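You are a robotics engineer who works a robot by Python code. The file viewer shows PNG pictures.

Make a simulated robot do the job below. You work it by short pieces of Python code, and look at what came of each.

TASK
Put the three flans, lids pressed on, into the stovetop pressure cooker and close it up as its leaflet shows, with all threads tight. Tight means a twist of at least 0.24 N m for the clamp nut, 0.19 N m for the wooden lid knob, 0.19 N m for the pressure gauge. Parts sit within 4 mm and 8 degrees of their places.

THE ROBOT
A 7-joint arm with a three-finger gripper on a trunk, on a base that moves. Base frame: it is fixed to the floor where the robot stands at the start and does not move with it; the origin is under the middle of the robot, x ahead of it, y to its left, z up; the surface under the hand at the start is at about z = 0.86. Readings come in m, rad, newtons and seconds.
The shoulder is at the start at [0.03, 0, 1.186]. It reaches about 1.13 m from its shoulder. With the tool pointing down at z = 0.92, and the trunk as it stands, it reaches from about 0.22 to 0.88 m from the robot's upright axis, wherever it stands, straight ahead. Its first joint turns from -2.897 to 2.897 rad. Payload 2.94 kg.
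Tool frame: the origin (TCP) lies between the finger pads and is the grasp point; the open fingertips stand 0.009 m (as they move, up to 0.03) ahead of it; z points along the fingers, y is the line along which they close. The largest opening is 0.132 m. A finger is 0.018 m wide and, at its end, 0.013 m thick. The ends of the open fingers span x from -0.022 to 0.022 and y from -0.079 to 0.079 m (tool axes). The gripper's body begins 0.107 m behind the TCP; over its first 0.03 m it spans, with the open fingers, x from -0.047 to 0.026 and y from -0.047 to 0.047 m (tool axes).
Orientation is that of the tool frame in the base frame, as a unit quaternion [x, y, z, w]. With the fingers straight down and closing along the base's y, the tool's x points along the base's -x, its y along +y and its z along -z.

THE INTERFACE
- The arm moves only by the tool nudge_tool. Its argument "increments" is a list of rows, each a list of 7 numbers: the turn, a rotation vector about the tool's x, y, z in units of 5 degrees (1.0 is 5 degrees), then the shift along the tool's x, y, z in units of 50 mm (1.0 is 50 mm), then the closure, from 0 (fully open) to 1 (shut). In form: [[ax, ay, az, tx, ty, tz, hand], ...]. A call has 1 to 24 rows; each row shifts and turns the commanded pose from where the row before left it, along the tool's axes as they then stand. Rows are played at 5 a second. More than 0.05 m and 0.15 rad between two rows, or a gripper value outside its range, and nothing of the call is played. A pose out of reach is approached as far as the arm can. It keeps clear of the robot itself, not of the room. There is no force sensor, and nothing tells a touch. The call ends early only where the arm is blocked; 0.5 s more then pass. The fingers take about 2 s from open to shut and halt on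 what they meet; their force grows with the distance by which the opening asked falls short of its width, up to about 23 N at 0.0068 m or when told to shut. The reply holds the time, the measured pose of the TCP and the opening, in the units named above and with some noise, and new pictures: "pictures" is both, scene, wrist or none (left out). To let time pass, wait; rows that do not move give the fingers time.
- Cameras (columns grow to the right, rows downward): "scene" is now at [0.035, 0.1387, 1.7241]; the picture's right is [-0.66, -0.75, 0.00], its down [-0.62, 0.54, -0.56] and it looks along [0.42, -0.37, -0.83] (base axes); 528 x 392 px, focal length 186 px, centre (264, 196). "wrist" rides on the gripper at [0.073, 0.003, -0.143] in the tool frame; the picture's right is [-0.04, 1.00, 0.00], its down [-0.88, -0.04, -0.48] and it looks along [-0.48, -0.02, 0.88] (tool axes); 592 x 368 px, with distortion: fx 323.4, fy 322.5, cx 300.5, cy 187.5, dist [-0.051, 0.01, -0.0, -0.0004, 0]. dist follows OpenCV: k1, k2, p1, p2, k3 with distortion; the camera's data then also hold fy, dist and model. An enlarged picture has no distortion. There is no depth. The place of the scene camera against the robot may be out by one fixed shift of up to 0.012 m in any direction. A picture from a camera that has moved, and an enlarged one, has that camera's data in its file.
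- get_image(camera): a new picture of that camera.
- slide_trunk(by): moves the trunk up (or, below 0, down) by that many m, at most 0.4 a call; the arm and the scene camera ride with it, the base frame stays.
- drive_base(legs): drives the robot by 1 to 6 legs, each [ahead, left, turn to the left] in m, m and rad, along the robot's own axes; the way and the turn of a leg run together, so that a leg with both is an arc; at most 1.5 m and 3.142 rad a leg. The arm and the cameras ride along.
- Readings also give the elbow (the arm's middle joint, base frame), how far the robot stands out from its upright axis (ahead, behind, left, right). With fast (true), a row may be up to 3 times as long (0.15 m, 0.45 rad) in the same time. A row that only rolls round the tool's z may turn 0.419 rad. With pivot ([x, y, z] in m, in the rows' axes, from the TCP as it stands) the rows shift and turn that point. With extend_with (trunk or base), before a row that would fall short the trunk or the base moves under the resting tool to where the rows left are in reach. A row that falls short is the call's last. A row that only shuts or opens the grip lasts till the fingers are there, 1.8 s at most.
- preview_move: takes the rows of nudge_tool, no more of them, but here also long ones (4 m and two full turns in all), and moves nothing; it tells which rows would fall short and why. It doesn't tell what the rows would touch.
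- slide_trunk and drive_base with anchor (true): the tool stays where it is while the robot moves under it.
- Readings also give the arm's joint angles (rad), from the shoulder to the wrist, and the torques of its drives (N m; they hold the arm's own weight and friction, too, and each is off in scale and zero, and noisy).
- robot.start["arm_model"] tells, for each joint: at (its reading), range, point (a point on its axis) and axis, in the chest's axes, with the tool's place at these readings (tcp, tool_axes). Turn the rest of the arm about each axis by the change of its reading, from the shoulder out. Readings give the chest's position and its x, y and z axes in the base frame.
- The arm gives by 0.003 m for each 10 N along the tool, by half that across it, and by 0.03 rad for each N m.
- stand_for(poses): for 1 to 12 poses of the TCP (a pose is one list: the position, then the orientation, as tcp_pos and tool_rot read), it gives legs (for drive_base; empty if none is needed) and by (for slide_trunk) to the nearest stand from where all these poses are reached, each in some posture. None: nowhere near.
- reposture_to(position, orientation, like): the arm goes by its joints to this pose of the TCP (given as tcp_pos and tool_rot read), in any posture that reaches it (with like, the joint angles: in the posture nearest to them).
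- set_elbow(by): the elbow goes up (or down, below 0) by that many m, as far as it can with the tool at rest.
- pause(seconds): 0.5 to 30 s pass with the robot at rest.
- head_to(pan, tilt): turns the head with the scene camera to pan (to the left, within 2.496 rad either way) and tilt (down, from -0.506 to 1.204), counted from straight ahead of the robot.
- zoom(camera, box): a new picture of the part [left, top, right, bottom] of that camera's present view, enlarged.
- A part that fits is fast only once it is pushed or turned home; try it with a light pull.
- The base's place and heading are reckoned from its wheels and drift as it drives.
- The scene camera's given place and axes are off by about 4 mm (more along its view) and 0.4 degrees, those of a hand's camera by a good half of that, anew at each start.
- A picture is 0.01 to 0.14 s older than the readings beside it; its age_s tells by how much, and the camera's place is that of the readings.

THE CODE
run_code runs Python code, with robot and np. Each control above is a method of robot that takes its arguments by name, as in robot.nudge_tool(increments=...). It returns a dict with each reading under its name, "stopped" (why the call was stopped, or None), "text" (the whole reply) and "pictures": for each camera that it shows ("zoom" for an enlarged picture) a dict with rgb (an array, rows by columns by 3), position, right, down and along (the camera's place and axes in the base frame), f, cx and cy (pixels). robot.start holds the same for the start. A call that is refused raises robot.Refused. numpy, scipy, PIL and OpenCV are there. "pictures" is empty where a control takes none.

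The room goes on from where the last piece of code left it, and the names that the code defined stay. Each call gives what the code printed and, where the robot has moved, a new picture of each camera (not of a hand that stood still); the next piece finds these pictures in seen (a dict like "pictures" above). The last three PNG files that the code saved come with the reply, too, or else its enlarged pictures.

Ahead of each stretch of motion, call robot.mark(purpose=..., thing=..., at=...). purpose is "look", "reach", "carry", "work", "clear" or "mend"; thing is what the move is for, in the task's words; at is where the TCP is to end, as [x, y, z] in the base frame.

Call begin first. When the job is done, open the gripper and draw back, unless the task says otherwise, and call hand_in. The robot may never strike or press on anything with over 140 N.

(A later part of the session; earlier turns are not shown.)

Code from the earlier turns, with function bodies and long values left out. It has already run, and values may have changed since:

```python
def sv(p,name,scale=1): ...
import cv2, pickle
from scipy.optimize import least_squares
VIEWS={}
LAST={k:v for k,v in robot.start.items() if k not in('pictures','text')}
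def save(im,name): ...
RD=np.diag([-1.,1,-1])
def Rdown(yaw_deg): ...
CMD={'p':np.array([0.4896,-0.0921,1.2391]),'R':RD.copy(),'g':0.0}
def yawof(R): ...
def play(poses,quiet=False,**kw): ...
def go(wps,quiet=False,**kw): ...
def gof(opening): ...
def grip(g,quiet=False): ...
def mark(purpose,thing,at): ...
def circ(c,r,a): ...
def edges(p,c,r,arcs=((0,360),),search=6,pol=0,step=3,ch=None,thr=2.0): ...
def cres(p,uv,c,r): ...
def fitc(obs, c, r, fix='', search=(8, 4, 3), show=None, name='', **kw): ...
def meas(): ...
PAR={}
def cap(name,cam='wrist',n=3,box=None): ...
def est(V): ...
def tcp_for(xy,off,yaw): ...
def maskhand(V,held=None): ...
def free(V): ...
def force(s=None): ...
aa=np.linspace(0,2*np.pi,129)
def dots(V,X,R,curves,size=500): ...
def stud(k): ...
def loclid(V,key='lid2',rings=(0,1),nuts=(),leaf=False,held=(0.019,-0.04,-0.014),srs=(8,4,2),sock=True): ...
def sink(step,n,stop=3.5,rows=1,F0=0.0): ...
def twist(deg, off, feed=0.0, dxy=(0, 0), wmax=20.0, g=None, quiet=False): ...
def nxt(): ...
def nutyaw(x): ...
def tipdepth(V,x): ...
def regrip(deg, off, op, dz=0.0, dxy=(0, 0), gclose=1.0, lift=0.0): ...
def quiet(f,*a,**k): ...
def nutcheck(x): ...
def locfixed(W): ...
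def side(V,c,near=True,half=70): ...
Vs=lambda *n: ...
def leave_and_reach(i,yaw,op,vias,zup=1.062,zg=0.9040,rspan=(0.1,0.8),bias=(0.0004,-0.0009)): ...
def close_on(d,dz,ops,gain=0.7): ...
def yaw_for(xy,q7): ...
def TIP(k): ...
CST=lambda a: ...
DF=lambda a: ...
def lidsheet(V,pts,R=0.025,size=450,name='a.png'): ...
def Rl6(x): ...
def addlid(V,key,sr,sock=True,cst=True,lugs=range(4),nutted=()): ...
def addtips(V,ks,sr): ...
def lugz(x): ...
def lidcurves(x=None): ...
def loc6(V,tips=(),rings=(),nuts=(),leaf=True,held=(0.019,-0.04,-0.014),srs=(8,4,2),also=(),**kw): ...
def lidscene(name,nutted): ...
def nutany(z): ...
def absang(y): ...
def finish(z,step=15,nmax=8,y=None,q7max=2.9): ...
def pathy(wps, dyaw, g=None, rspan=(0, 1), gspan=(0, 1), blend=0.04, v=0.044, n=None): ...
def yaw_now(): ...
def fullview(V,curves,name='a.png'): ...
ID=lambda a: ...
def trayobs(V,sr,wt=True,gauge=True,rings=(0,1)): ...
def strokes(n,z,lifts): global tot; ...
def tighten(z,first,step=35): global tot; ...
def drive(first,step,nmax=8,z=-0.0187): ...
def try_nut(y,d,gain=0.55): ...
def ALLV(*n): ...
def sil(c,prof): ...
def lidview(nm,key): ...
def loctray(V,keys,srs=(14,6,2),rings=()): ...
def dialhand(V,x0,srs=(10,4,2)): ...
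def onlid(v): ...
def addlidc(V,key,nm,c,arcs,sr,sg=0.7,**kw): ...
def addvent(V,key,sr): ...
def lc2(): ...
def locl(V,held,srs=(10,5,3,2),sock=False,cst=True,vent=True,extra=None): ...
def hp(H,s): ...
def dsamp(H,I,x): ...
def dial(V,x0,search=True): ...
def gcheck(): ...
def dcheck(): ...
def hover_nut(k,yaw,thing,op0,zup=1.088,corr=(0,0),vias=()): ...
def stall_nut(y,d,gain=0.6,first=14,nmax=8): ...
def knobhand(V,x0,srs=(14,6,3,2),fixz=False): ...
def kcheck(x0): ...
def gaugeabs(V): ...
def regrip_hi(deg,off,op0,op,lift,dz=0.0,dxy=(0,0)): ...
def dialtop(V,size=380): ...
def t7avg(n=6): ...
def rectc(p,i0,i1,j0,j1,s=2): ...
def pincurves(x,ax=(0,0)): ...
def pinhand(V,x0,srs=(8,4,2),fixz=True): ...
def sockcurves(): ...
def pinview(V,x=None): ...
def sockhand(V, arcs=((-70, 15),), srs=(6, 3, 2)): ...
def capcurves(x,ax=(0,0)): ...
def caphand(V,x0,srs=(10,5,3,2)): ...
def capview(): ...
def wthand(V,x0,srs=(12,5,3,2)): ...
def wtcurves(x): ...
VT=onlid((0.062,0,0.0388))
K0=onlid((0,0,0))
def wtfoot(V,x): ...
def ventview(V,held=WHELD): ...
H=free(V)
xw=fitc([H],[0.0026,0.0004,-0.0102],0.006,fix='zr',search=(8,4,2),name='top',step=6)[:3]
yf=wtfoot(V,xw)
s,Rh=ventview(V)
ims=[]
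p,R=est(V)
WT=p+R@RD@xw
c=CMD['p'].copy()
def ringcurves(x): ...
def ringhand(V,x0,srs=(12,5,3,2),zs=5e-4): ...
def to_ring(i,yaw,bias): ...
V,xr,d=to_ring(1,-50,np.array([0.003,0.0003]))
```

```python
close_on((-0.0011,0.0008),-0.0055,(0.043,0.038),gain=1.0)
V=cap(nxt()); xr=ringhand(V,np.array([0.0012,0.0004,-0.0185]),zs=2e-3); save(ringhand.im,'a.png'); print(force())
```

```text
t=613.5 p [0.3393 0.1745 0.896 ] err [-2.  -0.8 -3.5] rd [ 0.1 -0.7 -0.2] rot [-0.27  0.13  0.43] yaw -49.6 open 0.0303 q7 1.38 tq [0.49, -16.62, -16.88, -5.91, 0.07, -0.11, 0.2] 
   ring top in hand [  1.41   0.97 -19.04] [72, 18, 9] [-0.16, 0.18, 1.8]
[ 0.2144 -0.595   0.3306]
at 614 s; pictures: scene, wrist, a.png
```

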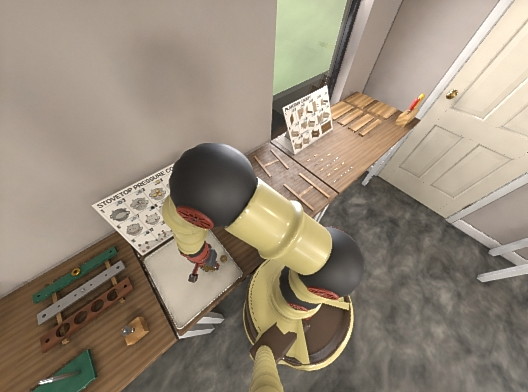

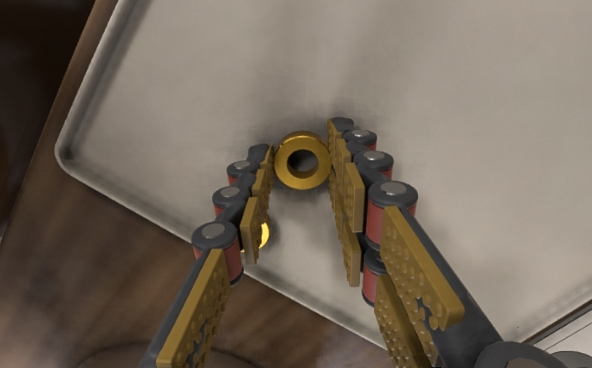

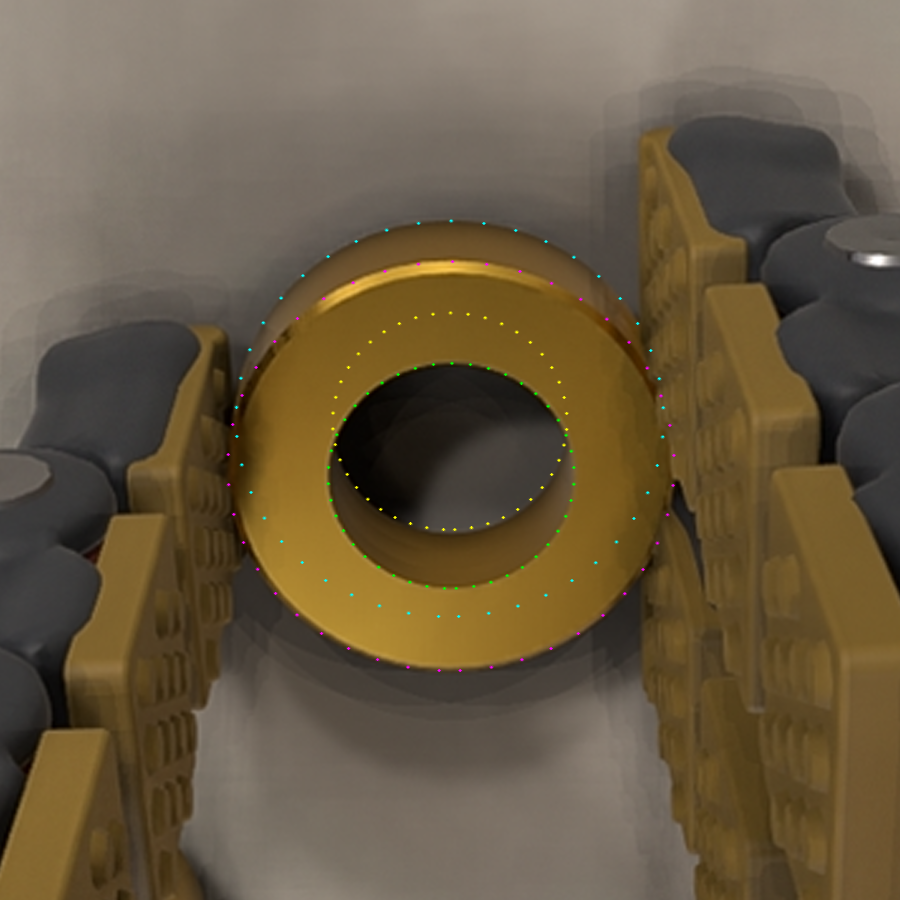

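```python
RHELD=(0.019,-0.017,-0.030)
def stemview(x0,zbase,rb=0.016):
    V=cap(nxt()); x=ringhand(V,x0); quiet(locl,V,RHELD,srs=(16,8,3,2),sock=False,cst=False,vent=False); p,R=est(V)
    kx=quiet(fitc,[V],[K0[0],K0[1],1.0424],0.019,fix='z',search=(8,4,2),step=6); b=kx[:2]-K0[:2]
    s=(R@RD).T@(WT+[*(0.7*(b-[0.00053,-0.0001])),0]-p); H=free(V)
    y=s+[0,0,-0.0374]
    for sr in (8,4,2):
        e=edges(H,y,0.016,((135,225),),sr,step=3,thr=1.0,pol=1); f=lambda z:cres(H,e,[z[0],z[1],y[2]],0.016)
        if len(e)>8: y[:2]=least_squares(f,y[:2],loss='cauchy',f_scale=0.7,x_scale=1e-3).x
    Rh=(R@RD)[:2,:2]
    print('   stem in hand: model',np.round(s*1e3,2),'by its base',np.round(y[:2]*1e3,2),len(e),'tool-cmd',np.round((p-CMD['p'])*1e3,2),'F',np.round(force(),1))
    print('   needed',np.round(Rh@(s[:2]-x[:2])*1e3,2),np.round(Rh@(y[:2]-x[:2])*1e3,2),'ring bottom over stem top %.1f'%((x[2]-0.0095-s[2])*1e3))
    save(dots(H,x+[0,0,-0.015],0.036,[circ(x,0.0088,aa[::3]),circ(y,0.016,aa[::3]),circ([*y[:2],s[2]],0.006,aa[::3]),circ([*y[:2],s[2]-0.002],0.008,aa[::3])],900),'a.png')
    return V,x,s,y
def carry_ring(x,yaw,zend):
    t=tcp_for(WT,x,yaw)+[0.0012,0.0003]; c=CMD['p'].copy()
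    mark('carry','brass ring',[*t,zend])
    go([[c[0],c[1],1.10],[t[0],t[1],1.112],[t[0],t[1],1.086]],R=Rdown(yaw),rspan=(0.25,0.8),v=0.042,blend=0.045)
carry_ring(xr,-12,1.050)
V,xr,s,y=stemview(xr,0)
```

```text
t=617.6 p [ 0.4821 -0.1229  1.0821] err [ 0.4 -1.4 -3.9] rd [-1.8  1.3  0.5] rot [0.32 0.13 0.48] yaw -11.5 open 0.0303 q7 -0.07 tq [0.37, -18.96, -19.18, -12.34, 0.07, -0.01, 0.26] 
   ring top in hand [  2.4    0.95 -20.81] [58, 17, 18] [-0.04, -0.28, 0.25]
   stem in hand: model [  0.85   1.38 -34.86] by its base [0.91 1.19] 30 tool-cmd [-0.57 -1.26 -3.54] F [-0.1 -0.3 -0.2]
   needed [-1.43  0.73] [-1.41  0.53] ring bottom over stem top 4.6
at 618 s; pictures: scene, wrist, a.png
```

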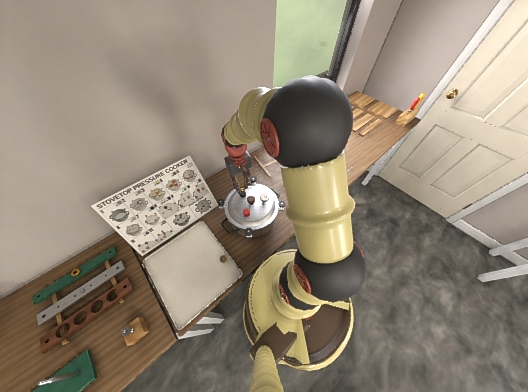

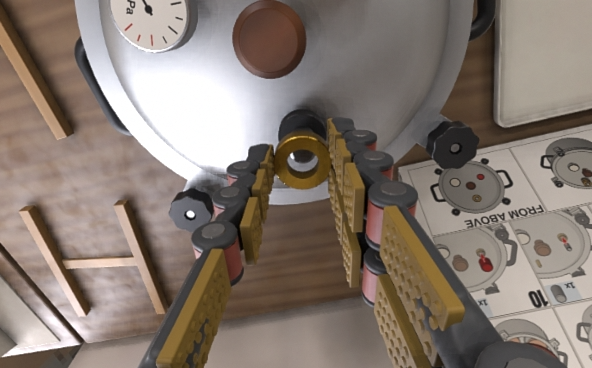

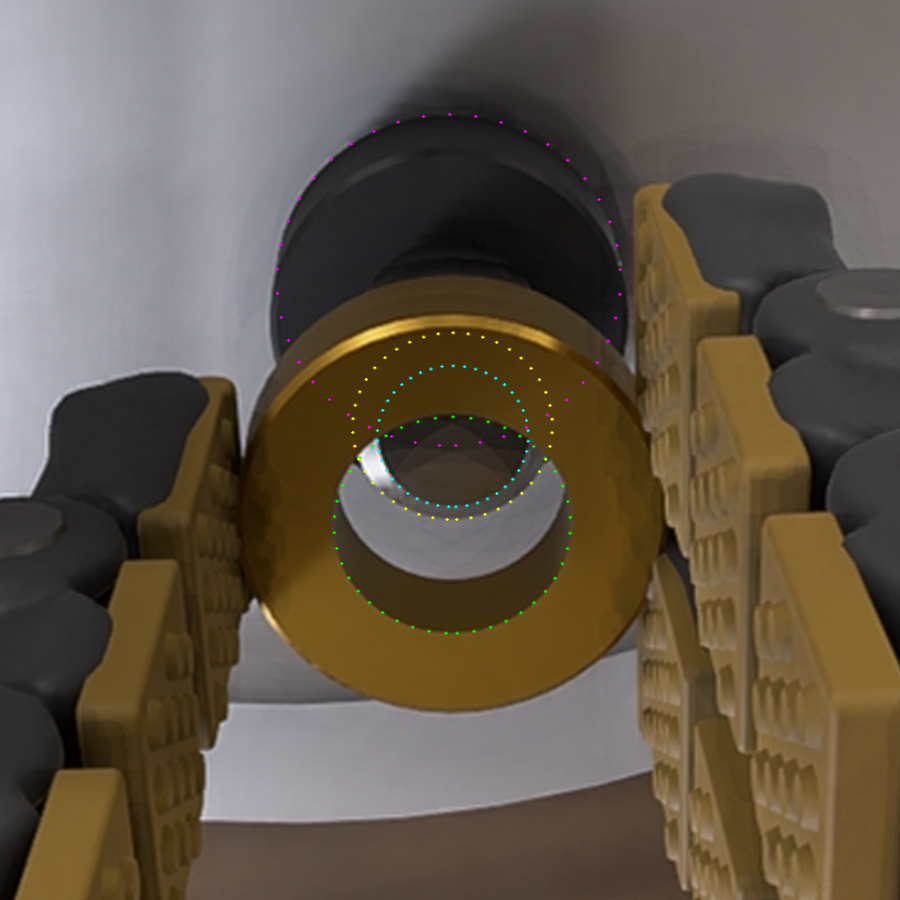

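```python
go([CMD['p']+[-0.0004,0.0002,-0.011]],v=0.005); F=force(); print(np.round(F,1))
if F[2]<3.5:
    hit=sink(0.009,2,stop=4.0,rows=2)
    if not hit: hit=sink(0.003,3,stop=3.5)
xr=np.array([0.0014,0.001,-0.019]); _rh=ringhand
def ringhand(V,x0,srs=(12,5,3,2),zs=1e-5): return _rh(V,x0,srs,zs)
V,xr,s,y=stemview(xr,0)
```

```text
t=619.6 p [ 0.4796 -0.1216  1.0714] err [-1.6 -0.3 -3.6] rd [-0.7  0.6  0.4] rot [0.21 0.03 0.5 ] yaw -11.5 open 0.0303 q7 -0.07 tq [0.3, -19.57, -19.31, -11.68, 0.01, 0.03, 0.34] 
[ 0.3 -0.2 -0.5]
  cmd z 1.0660 meas 1.0631 1.0628 F [ 0.6 -0.2  0. ] t7 0.25
  cmd z 1.0570 meas 1.0534 1.0529 F [ 0.9 -2.  -0.4] t7 0.25
  cmd z 1.0540 meas 1.0510 1.0499 F [ 0.4 -2.5 -0. ] t7 0.25
  cmd z 1.0510 meas 1.0480 1.0506 F [ 0.1 -2.2  4.2] t7 0.18
   ring top in hand [  1.49   0.93 -19.  ] [34, 10, 14] [0.09, -1.92, 0.02]
   stem in hand: model [ 2.7   0.38 -2.99] by its base [1.88 0.45] 27 tool-cmd [-2.16  0.16 -0.41] F [ 0.1 -2.2  4.2]
   needed [ 1.08 -0.78] [ 0.29 -0.55] ring bottom over stem top -25.5
at 622 s; pictures: scene, wrist, a.png
```

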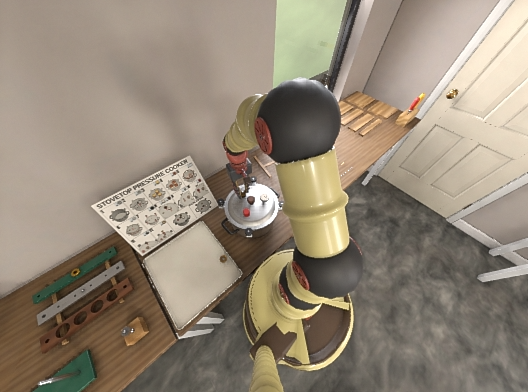

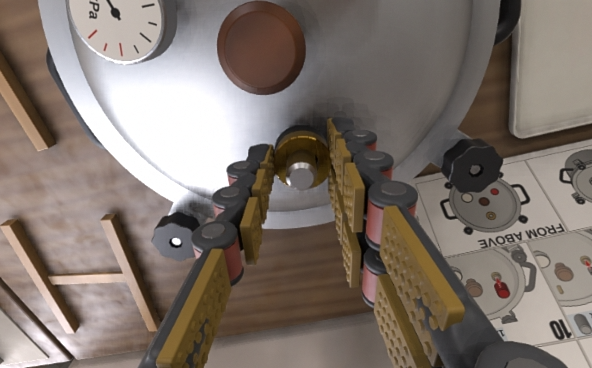

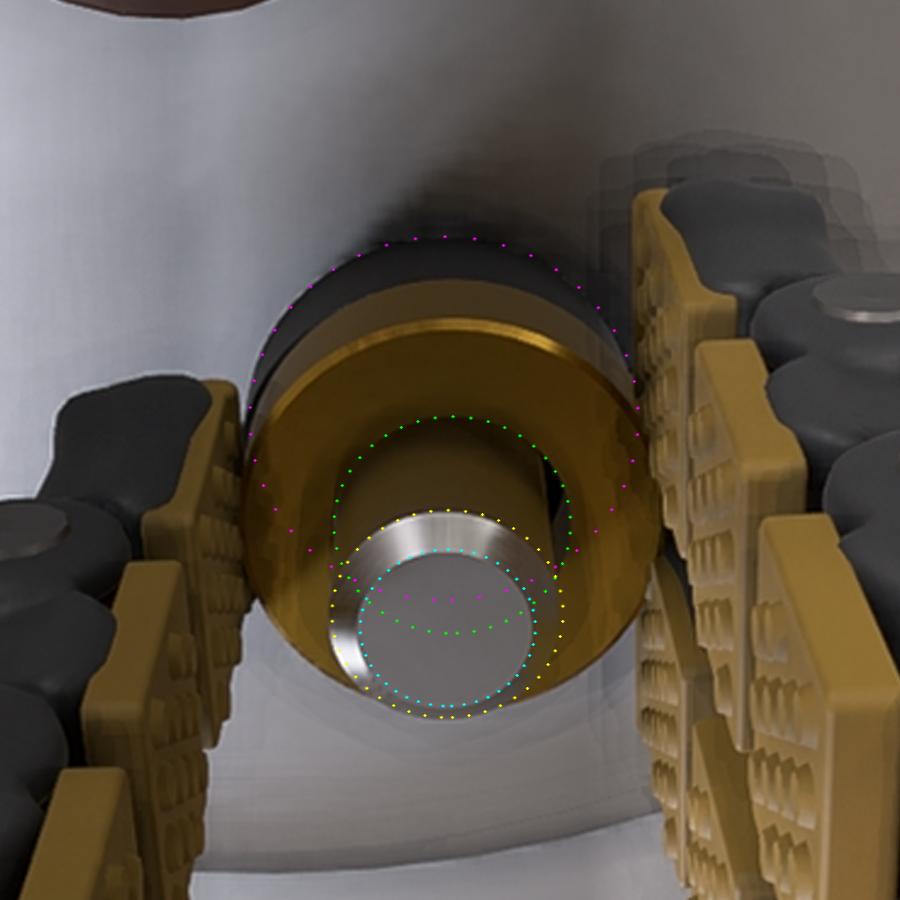

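```python
def seat_and_release():
    c=CMD['p'].copy(); mark('work','brass ring',c+[0,0,-0.0055])
    go([c+[0,-0.0005,-0.0055]],v=0.004,quiet=True); print('press',np.round(force(),1),np.round(meas()[0],4))
    mark('clear','brass ring',[c[0],c[1],1.10]); c=c+[0,-0.0005,0.001]
    play([(c,CMD['R'],1.0),(c,CMD['R'],gof(0.042))],quiet=True); print('open',LAST['opening'])
seat_and_release()
V=cap(nxt()); sv(V,'b.png',1)
```

```text
press [-2.2 -0.  14.3] [ 0.4808 -0.1212  1.0469]
open 0.0426
at 624 s; pictures: scene, wrist, b.png
```

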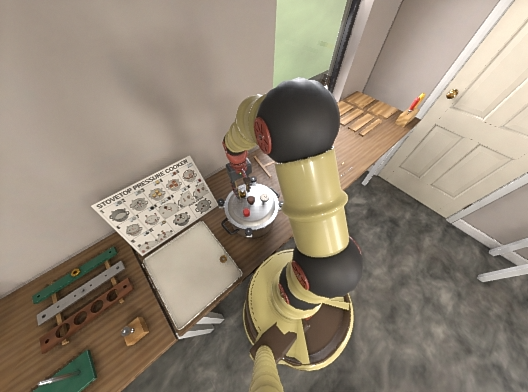

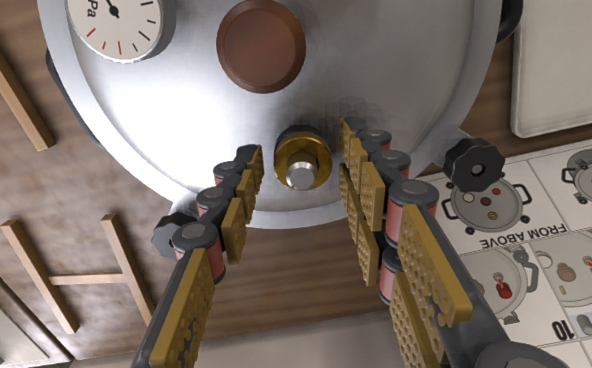

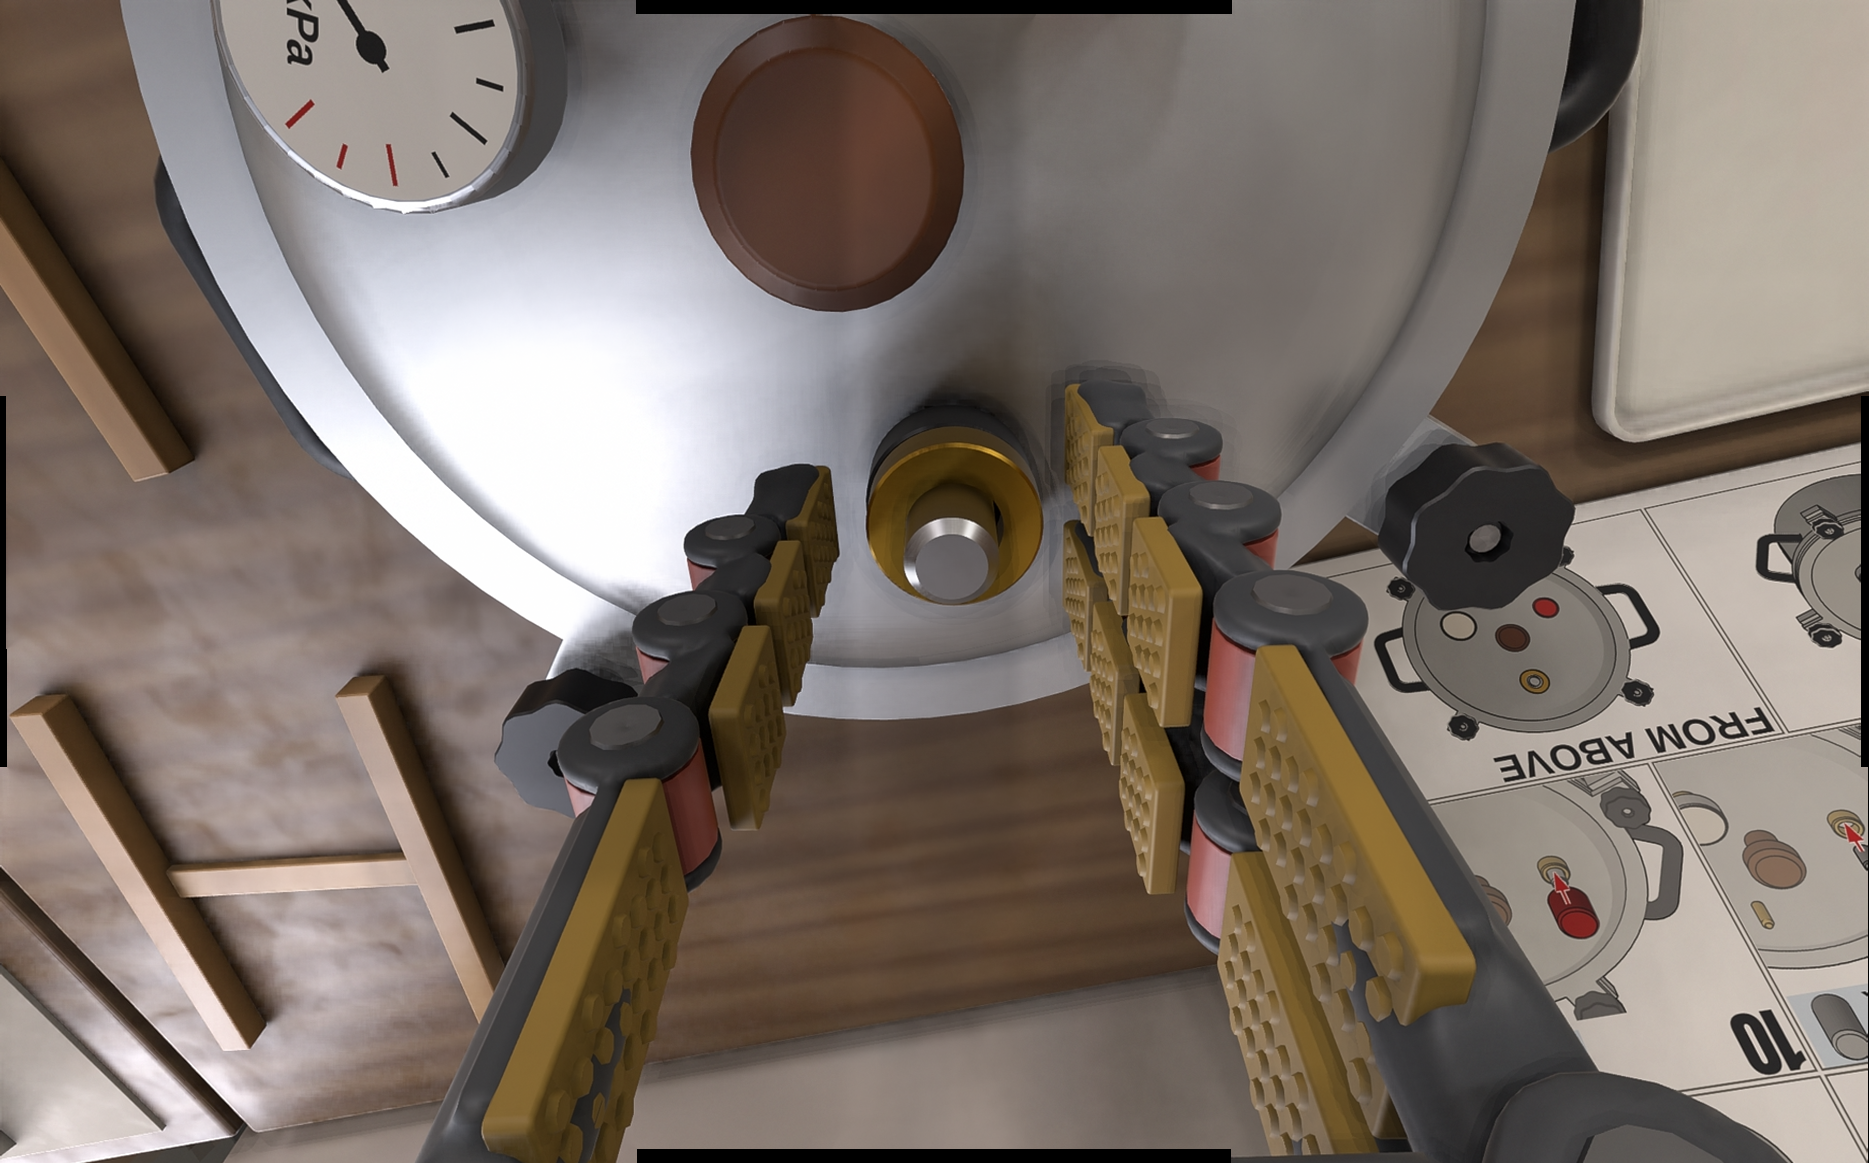

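```python
quiet(locl,V,RHELD,srs=(16,8,3,2),sock=False,cst=False,vent=False); p,R=est(V); print('tool',p)
Vf=dict(V,valid=np.ones_like(V['valid']))
st=fitc([Vf],WT,0.006,fix='zr',search=(8,4,2),name='stem top',step=6)
az=np.degrees(np.arctan2(V['position'][1]-st[1],V['position'][0]-st[0]))
rt=fitc([(Vf,((az+75,az+150),(az+210,az+285)))],[st[0],st[1],1.0308],0.016,fix='zr',search=(6,3,2),name='ring outer',step=4,ch=(0,0,1),pol=1)
print('ring-stem',np.round((rt[:2]-st[:2])*1e3,2))
WT=st[:3].copy()
cs=[circ([*st[:2],1.0476],0.006,aa[::3]),circ([*rt[:2],1.0308],0.016,aa[::3]),circ([*rt[:2],1.0222],0.016,aa[::3]),circ([*st[:2],1.0102],0.016,aa[::3])]
S=cap('s30','scene',6,[215,165,287,237])
save(np.hstack([dots(V,[*st[:2],1.03],0.028,cs,900),dots(S,[*st[:2],1.03],0.05,[],900)]),'a.png')
```

```text
tool [ 0.4799 -0.1216  1.0494]
stem top c [ 0.4813 -0.1214  1.0476] r 0.0060 n [58] med|res| 0.05 px inl 1.00
ring outer c [ 0.4818 -0.1209  1.0308] r 0.0160 n [37] med|res| 0.07 px inl 0.92
ring-stem [0.56 0.53]
at 624 s; pictures: a.png
```

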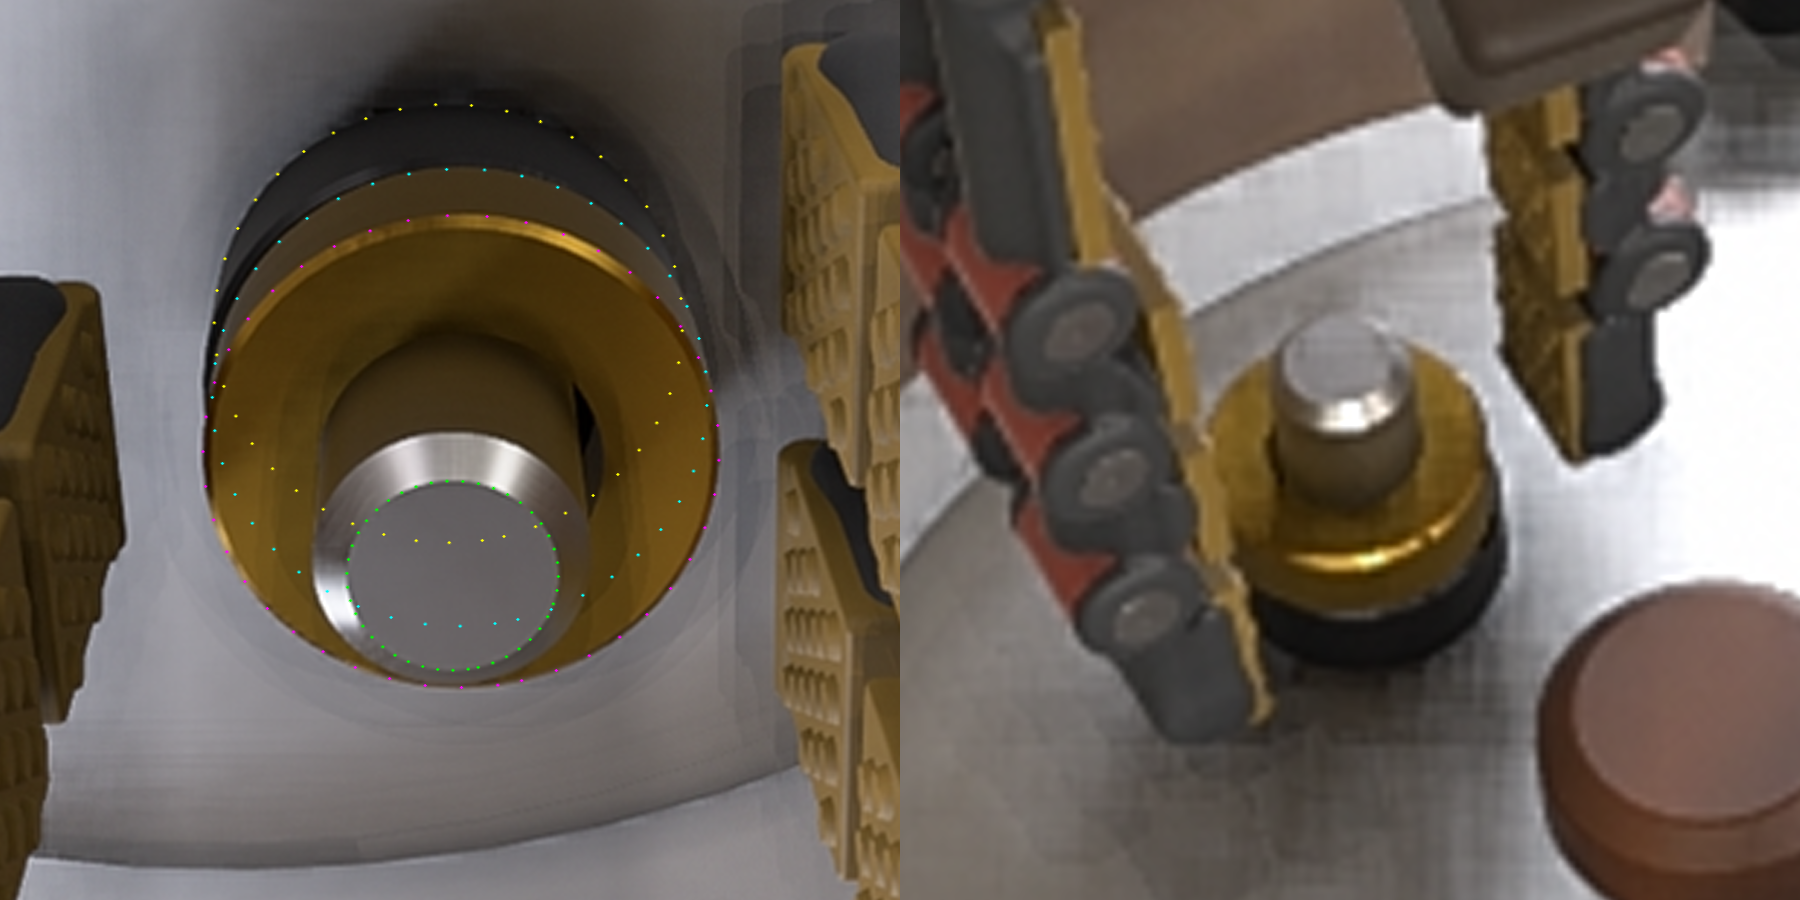

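```python
ringhand=_rh
V,xr,d=to_ring(0,-76,np.array([0.002,0.0012]))
```

```text
t=628.7 p [0.3414 0.1178 0.8991] err [-0.4 -0.6 -5.9] rd [-1.3  0.7  0.6] rot [-0.19  0.11  0.28] yaw -75.7 open 0.0479 q7 1.69 tq [0.24, -15.42, -16.42, -6.02, 0.0, -0.04, 0.17] 
[[45]] [-0.17 -0.5  -0.99] [0.21 0.21 0.34] [('ring0', 0.05)]
tool [0.341  0.1187 0.8997] [-0.73  0.35 -5.33] -75.72397438612862
model [  2.34  -1.15 -22.58]
   ring top in hand [  2.65  -1.16 -23.22] [72, 18, 16] [-0.23, 0.13, 1.38]
needed [-1.15 -1.79]
at 629 s; pictures: scene, wrist, a.png
```

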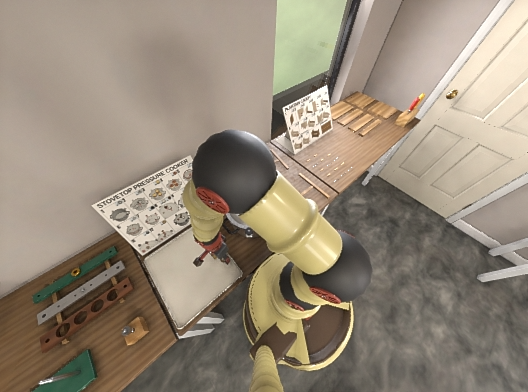

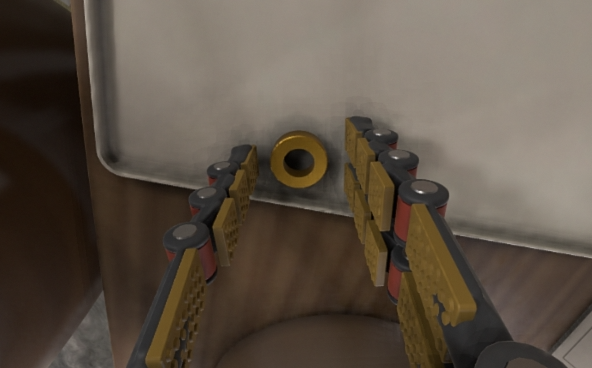

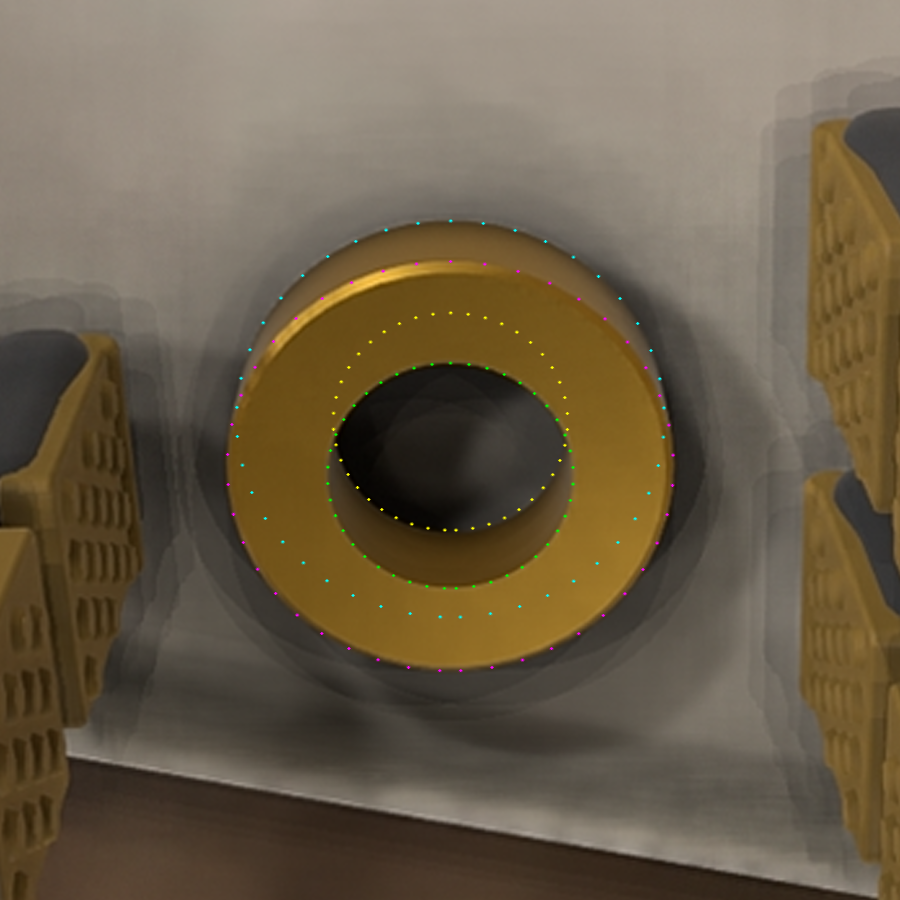

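```python
close_on((-0.0010,-0.0004),-0.0053,(0.043,0.038),gain=1.0)
V=cap(nxt()); xr=ringhand(V,np.array([0.0012,0.0004,-0.0188]),zs=5e-4); save(ringhand.im,'a.png'); print(force())
```

```text
t=630.5 p [0.3401 0.1167 0.8949] err [-0.6 -1.2 -4.8] rd [-0.   1.6 -0.2] rot [0.1  0.05 0.35] yaw -75.7 open 0.0308 q7 1.68 tq [1.13, -15.18, -16.61, -5.83, 0.0, -0.04, 0.15] 
   ring top in hand [  1.83   0.19 -17.93] [72, 17, 14] [-0.15, 0.19, 1.55]
[-0.2712  0.6148 -0.378 ]
at 631 s; pictures: scene, wrist, a.png
```

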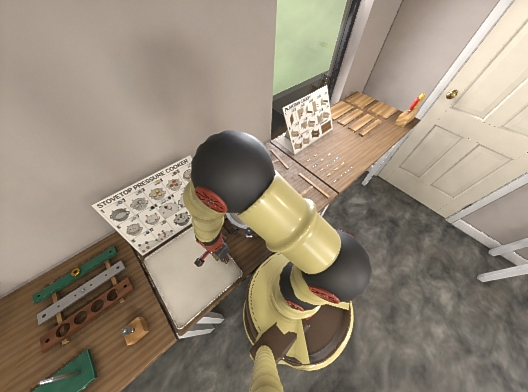

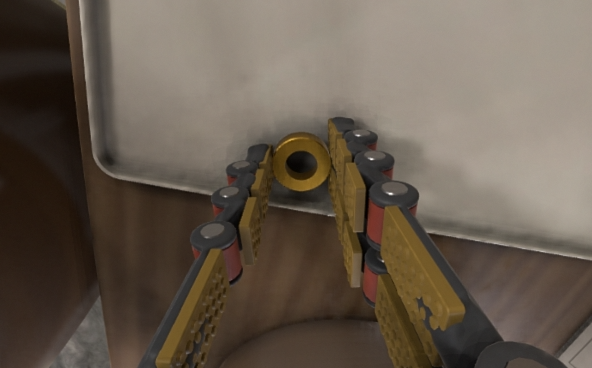

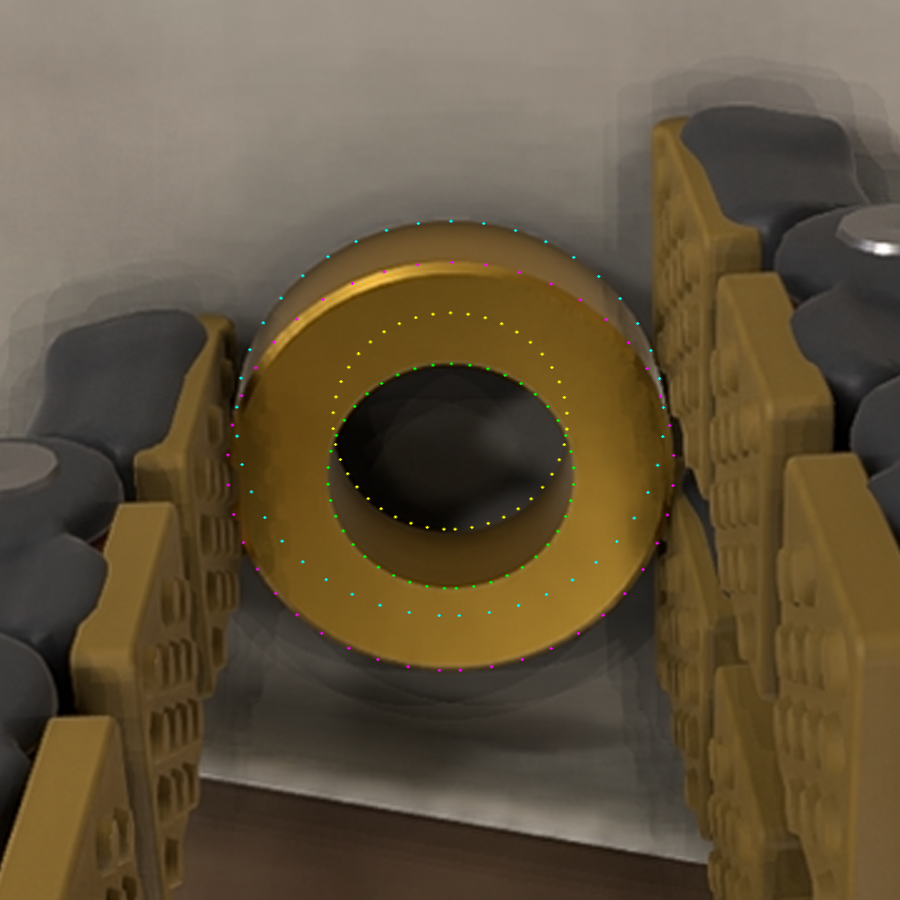

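```python
def ringhand(V,x0,srs=(12,5,3,2),zs=1e-5): 
    x=_rh(V,x0,srs,zs); return x
xr=np.array([0.0018,0.0002,-0.0179])
carry_ring(xr,-18,1.059)
V,xr,s,y=stemview(xr,0)
```

```text
t=635.1 p [ 0.4819 -0.1211  1.0801] err [ 1.2 -0.4 -5.9] rd [ 0.6 -0.8  0.4] rot [ 0.13 -0.07  0.53] yaw -17.5 open 0.0308 q7 0.04 tq [0.67, -18.42, -19.39, -12.29, 0.18, 0.0, 0.21] 
   ring top in hand [  1.86   0.18 -17.9 ] [60, 0, 18] [-0.14, -0.07]
   stem in hand: model [ -1.22  -0.66 -34.28] by its base [-1.27 -0.22] 28 tool-cmd [ 1.58 -0.6  -4.11] F [-0.2 -0.7 -0.2]
   needed [-3.19  0.13] [-3.1   0.57] ring bottom over stem top 6.9
at 635 s; pictures: scene, wrist, a.png
```

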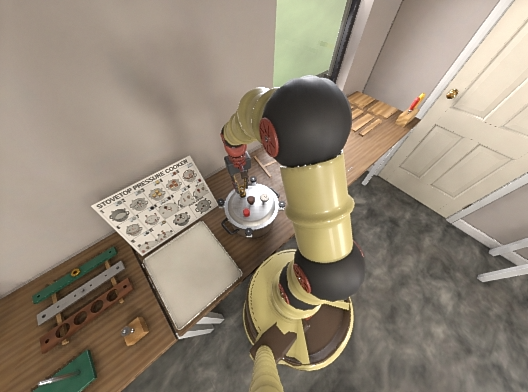

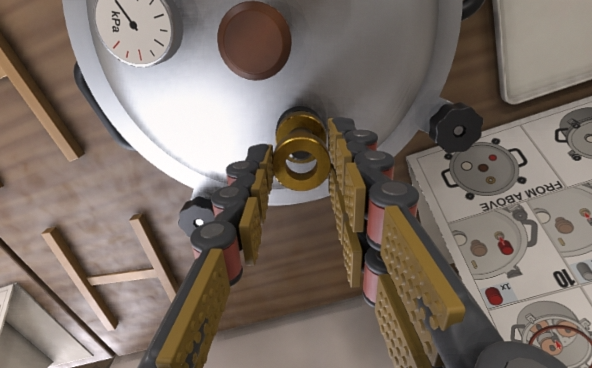

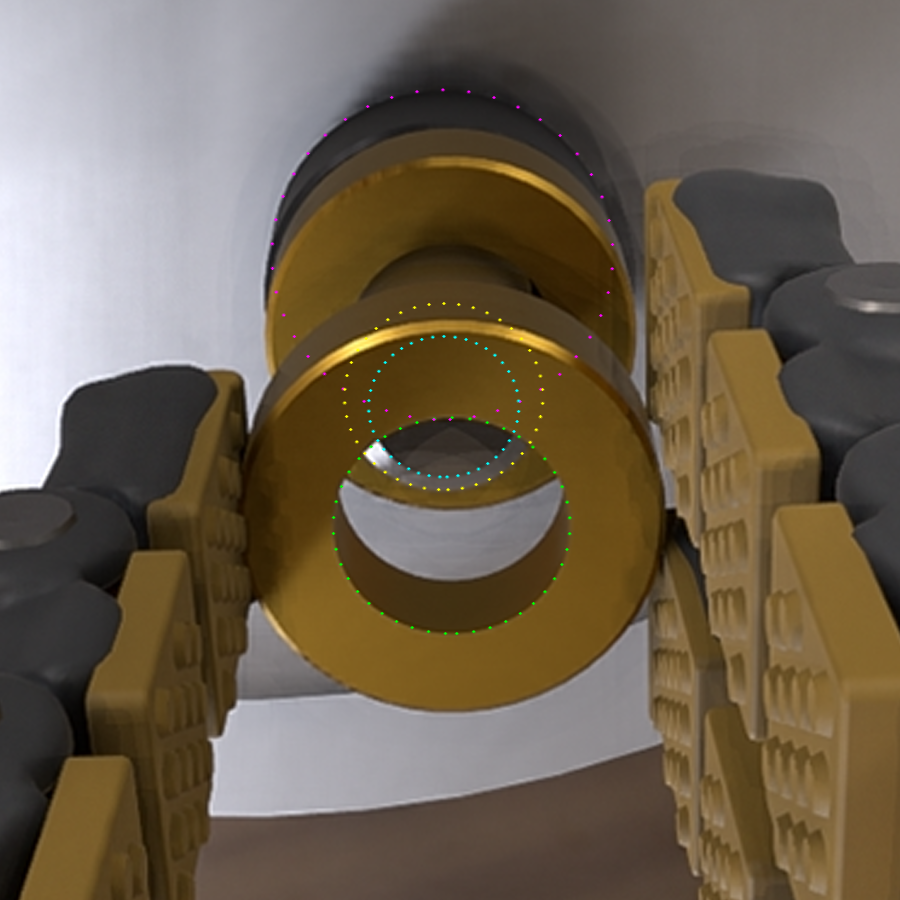

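```python
go([CMD['p']+[-0.0010,0.0002,-0.0055]],v=0.005)
V,xr,s,y=stemview(xr,0)
```

```text
t=636.2 p [ 0.4802 -0.1221  1.077 ] err [ 0.6 -1.6 -3.5] rd [ 1.4  1.9 -0.2] rot [ 0.16 -0.11  0.39] yaw -17.6 open 0.0308 q7 0.04 tq [0.45, -19.16, -19.49, -11.93, -0.09, 0.06, 0.31] 
   ring top in hand [  1.86   0.17 -17.9 ] [64, 0, 16] [-0.14, -0.07]
   stem in hand: model [  1.04   0.26 -30.74] by its base [1.09 0.47] 30 tool-cmd [ 0.16 -1.16 -2.16] F [ 0.5  0.2 -0.8]
   needed [-0.76  0.33] [-0.64  0.52] ring bottom over stem top 3.3
at 636 s; pictures: scene, wrist, a.png
```

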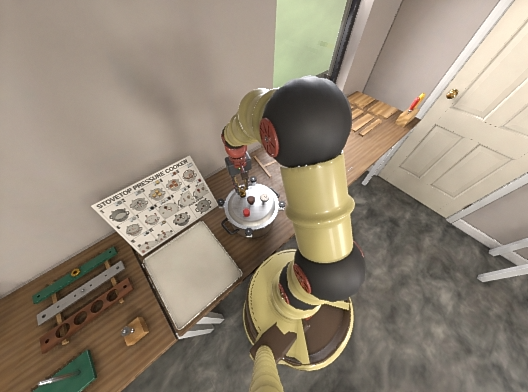

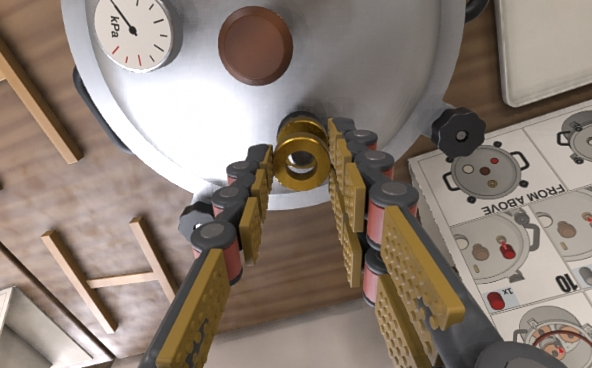

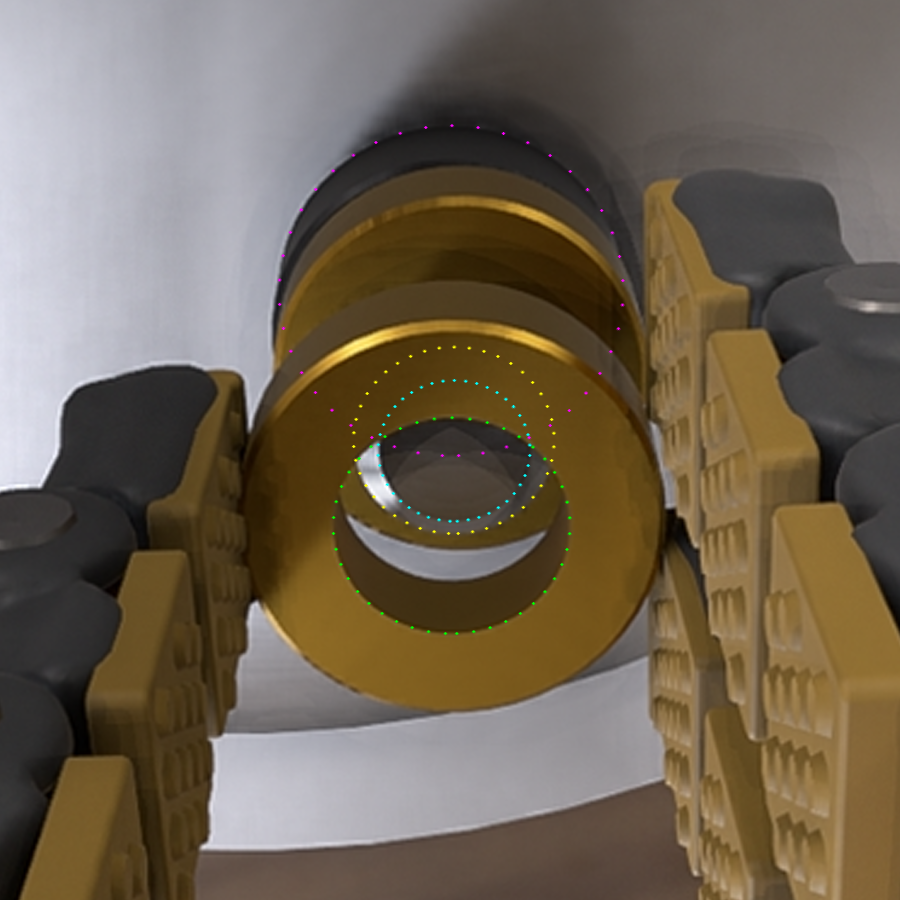

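```python
go([CMD['p']+[0.0,0.0001,-0.009]],v=0.005); F=force(); print(np.round(F,1))
if F[2]<3.5:
    hit=sink(0.008,1,stop=4.0,rows=2)
    if not hit: hit=sink(0.003,3,stop=3.5)
V,xr,s,y=stemview(xr,0)
```

```text
t=637.6 p [ 0.48   -0.1208  1.0675] err [ 0.3 -0.3 -4. ] rd [-1.6  0.7 -0.3] rot [ 0.11 -0.01  0.38] yaw -17.6 open 0.0308 q7 0.04 tq [0.54, -18.73, -19.13, -12.19, -0.01, 0.14, 0.23] 
[ 0.4 -0.1 -0.6]
  cmd z 1.0635 meas 1.0599 1.0596 F [ 0.2 -0.3 -0.6] t7 0.22
  cmd z 1.0605 meas 1.0590 1.0578 F [-0.4  0.7  3.2] t7 0.32
  cmd z 1.0575 meas 1.0584 1.0577 F [-1.6  0.  10.7] t7 0.27
   ring top in hand [  1.84   0.22 -17.9 ] [39, 0, 18] [-0.16, -0.22]
   stem in hand: model [  2.63  -0.11 -11.84] by its base [2.59 0.06] 28 tool-cmd [-1.07 -0.43  1.94] F [-1.6  0.  10.7]
   needed [ 0.66 -0.55] [ 0.66 -0.37] ring bottom over stem top -15.6
at 639 s; pictures: scene, wrist, a.png
```

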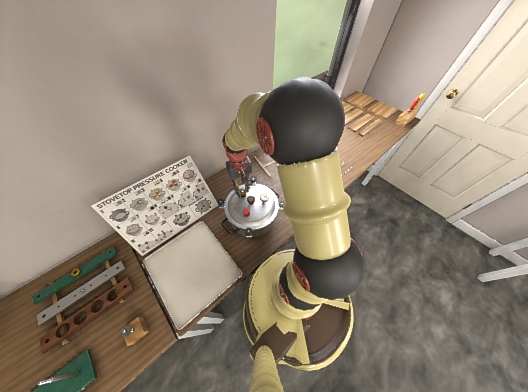

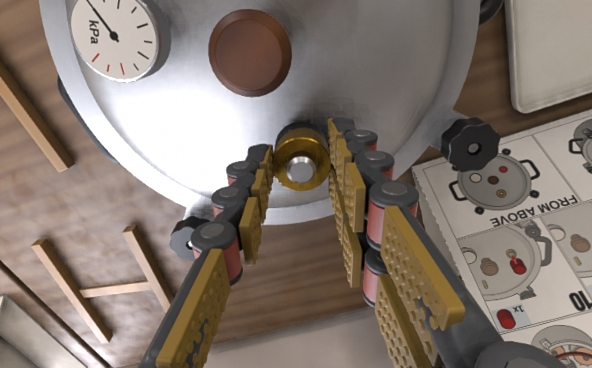

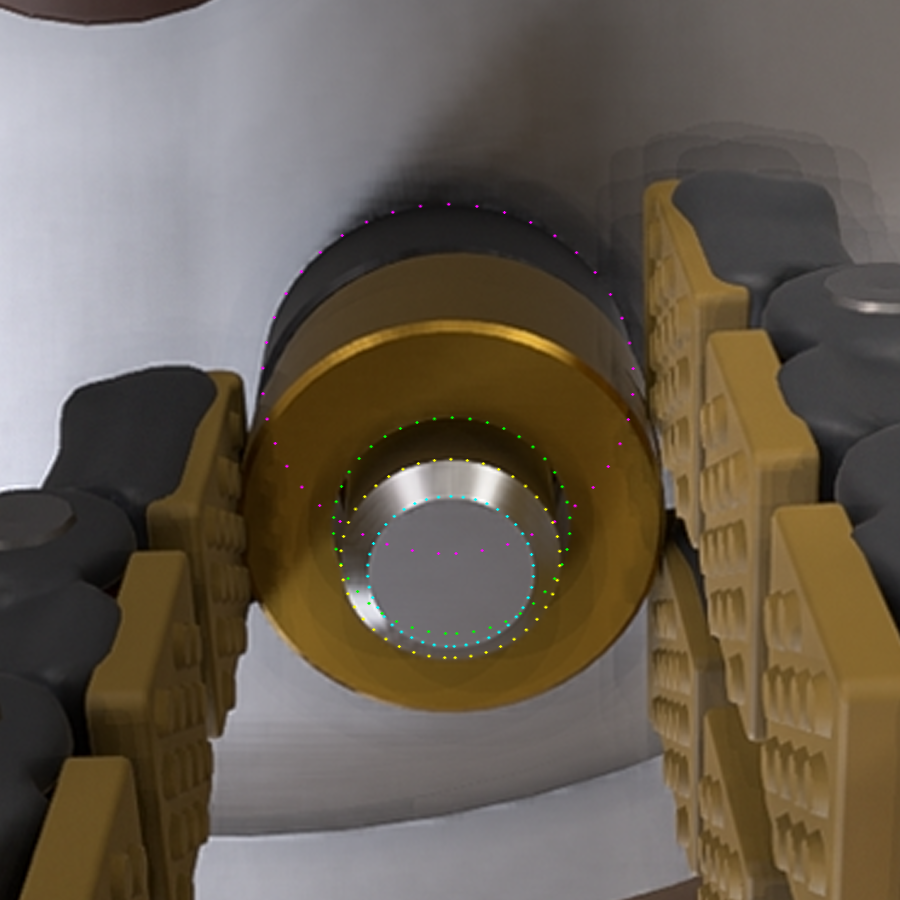

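```python
c=CMD['p']+[0,0,0.004]; mark('clear','brass ring',[0.43,-0.115,1.20])
play([(c,CMD['R'],gof(0.043)),(c,CMD['R'],gof(0.0435))],quiet=True); print('open',LAST['opening'])
go([[c[0],c[1],1.12],[0.43,-0.115,1.20]],g=0.0,gspan=(0.25,0.9),v=0.03,blend=0.025)
V=cap(nxt()); sv(V,'a.png',1)
z=robot.zoom(camera='scene',box=[212,172,292,244]); save(cv2.resize(z['pictures']['zoom']['rgb'],None,fx=2.5,fy=2.5,interpolation=cv2.INTER_CUBIC),'b.png')
```

```text
open 0.0428
t=642.2 p [ 0.4288 -0.1149  1.1964] err [-1.2  0.1 -3.6] rd [ 0.3 -1.3  0.1] rot [0.23 0.06 0.58] yaw -17.4 open 0.1317 q7 0.02 tq [0.52, -12.72, -17.26, -13.62, 0.0, 0.02, 0.26]
at 642 s; pictures: scene, wrist, a.png, b.png
```

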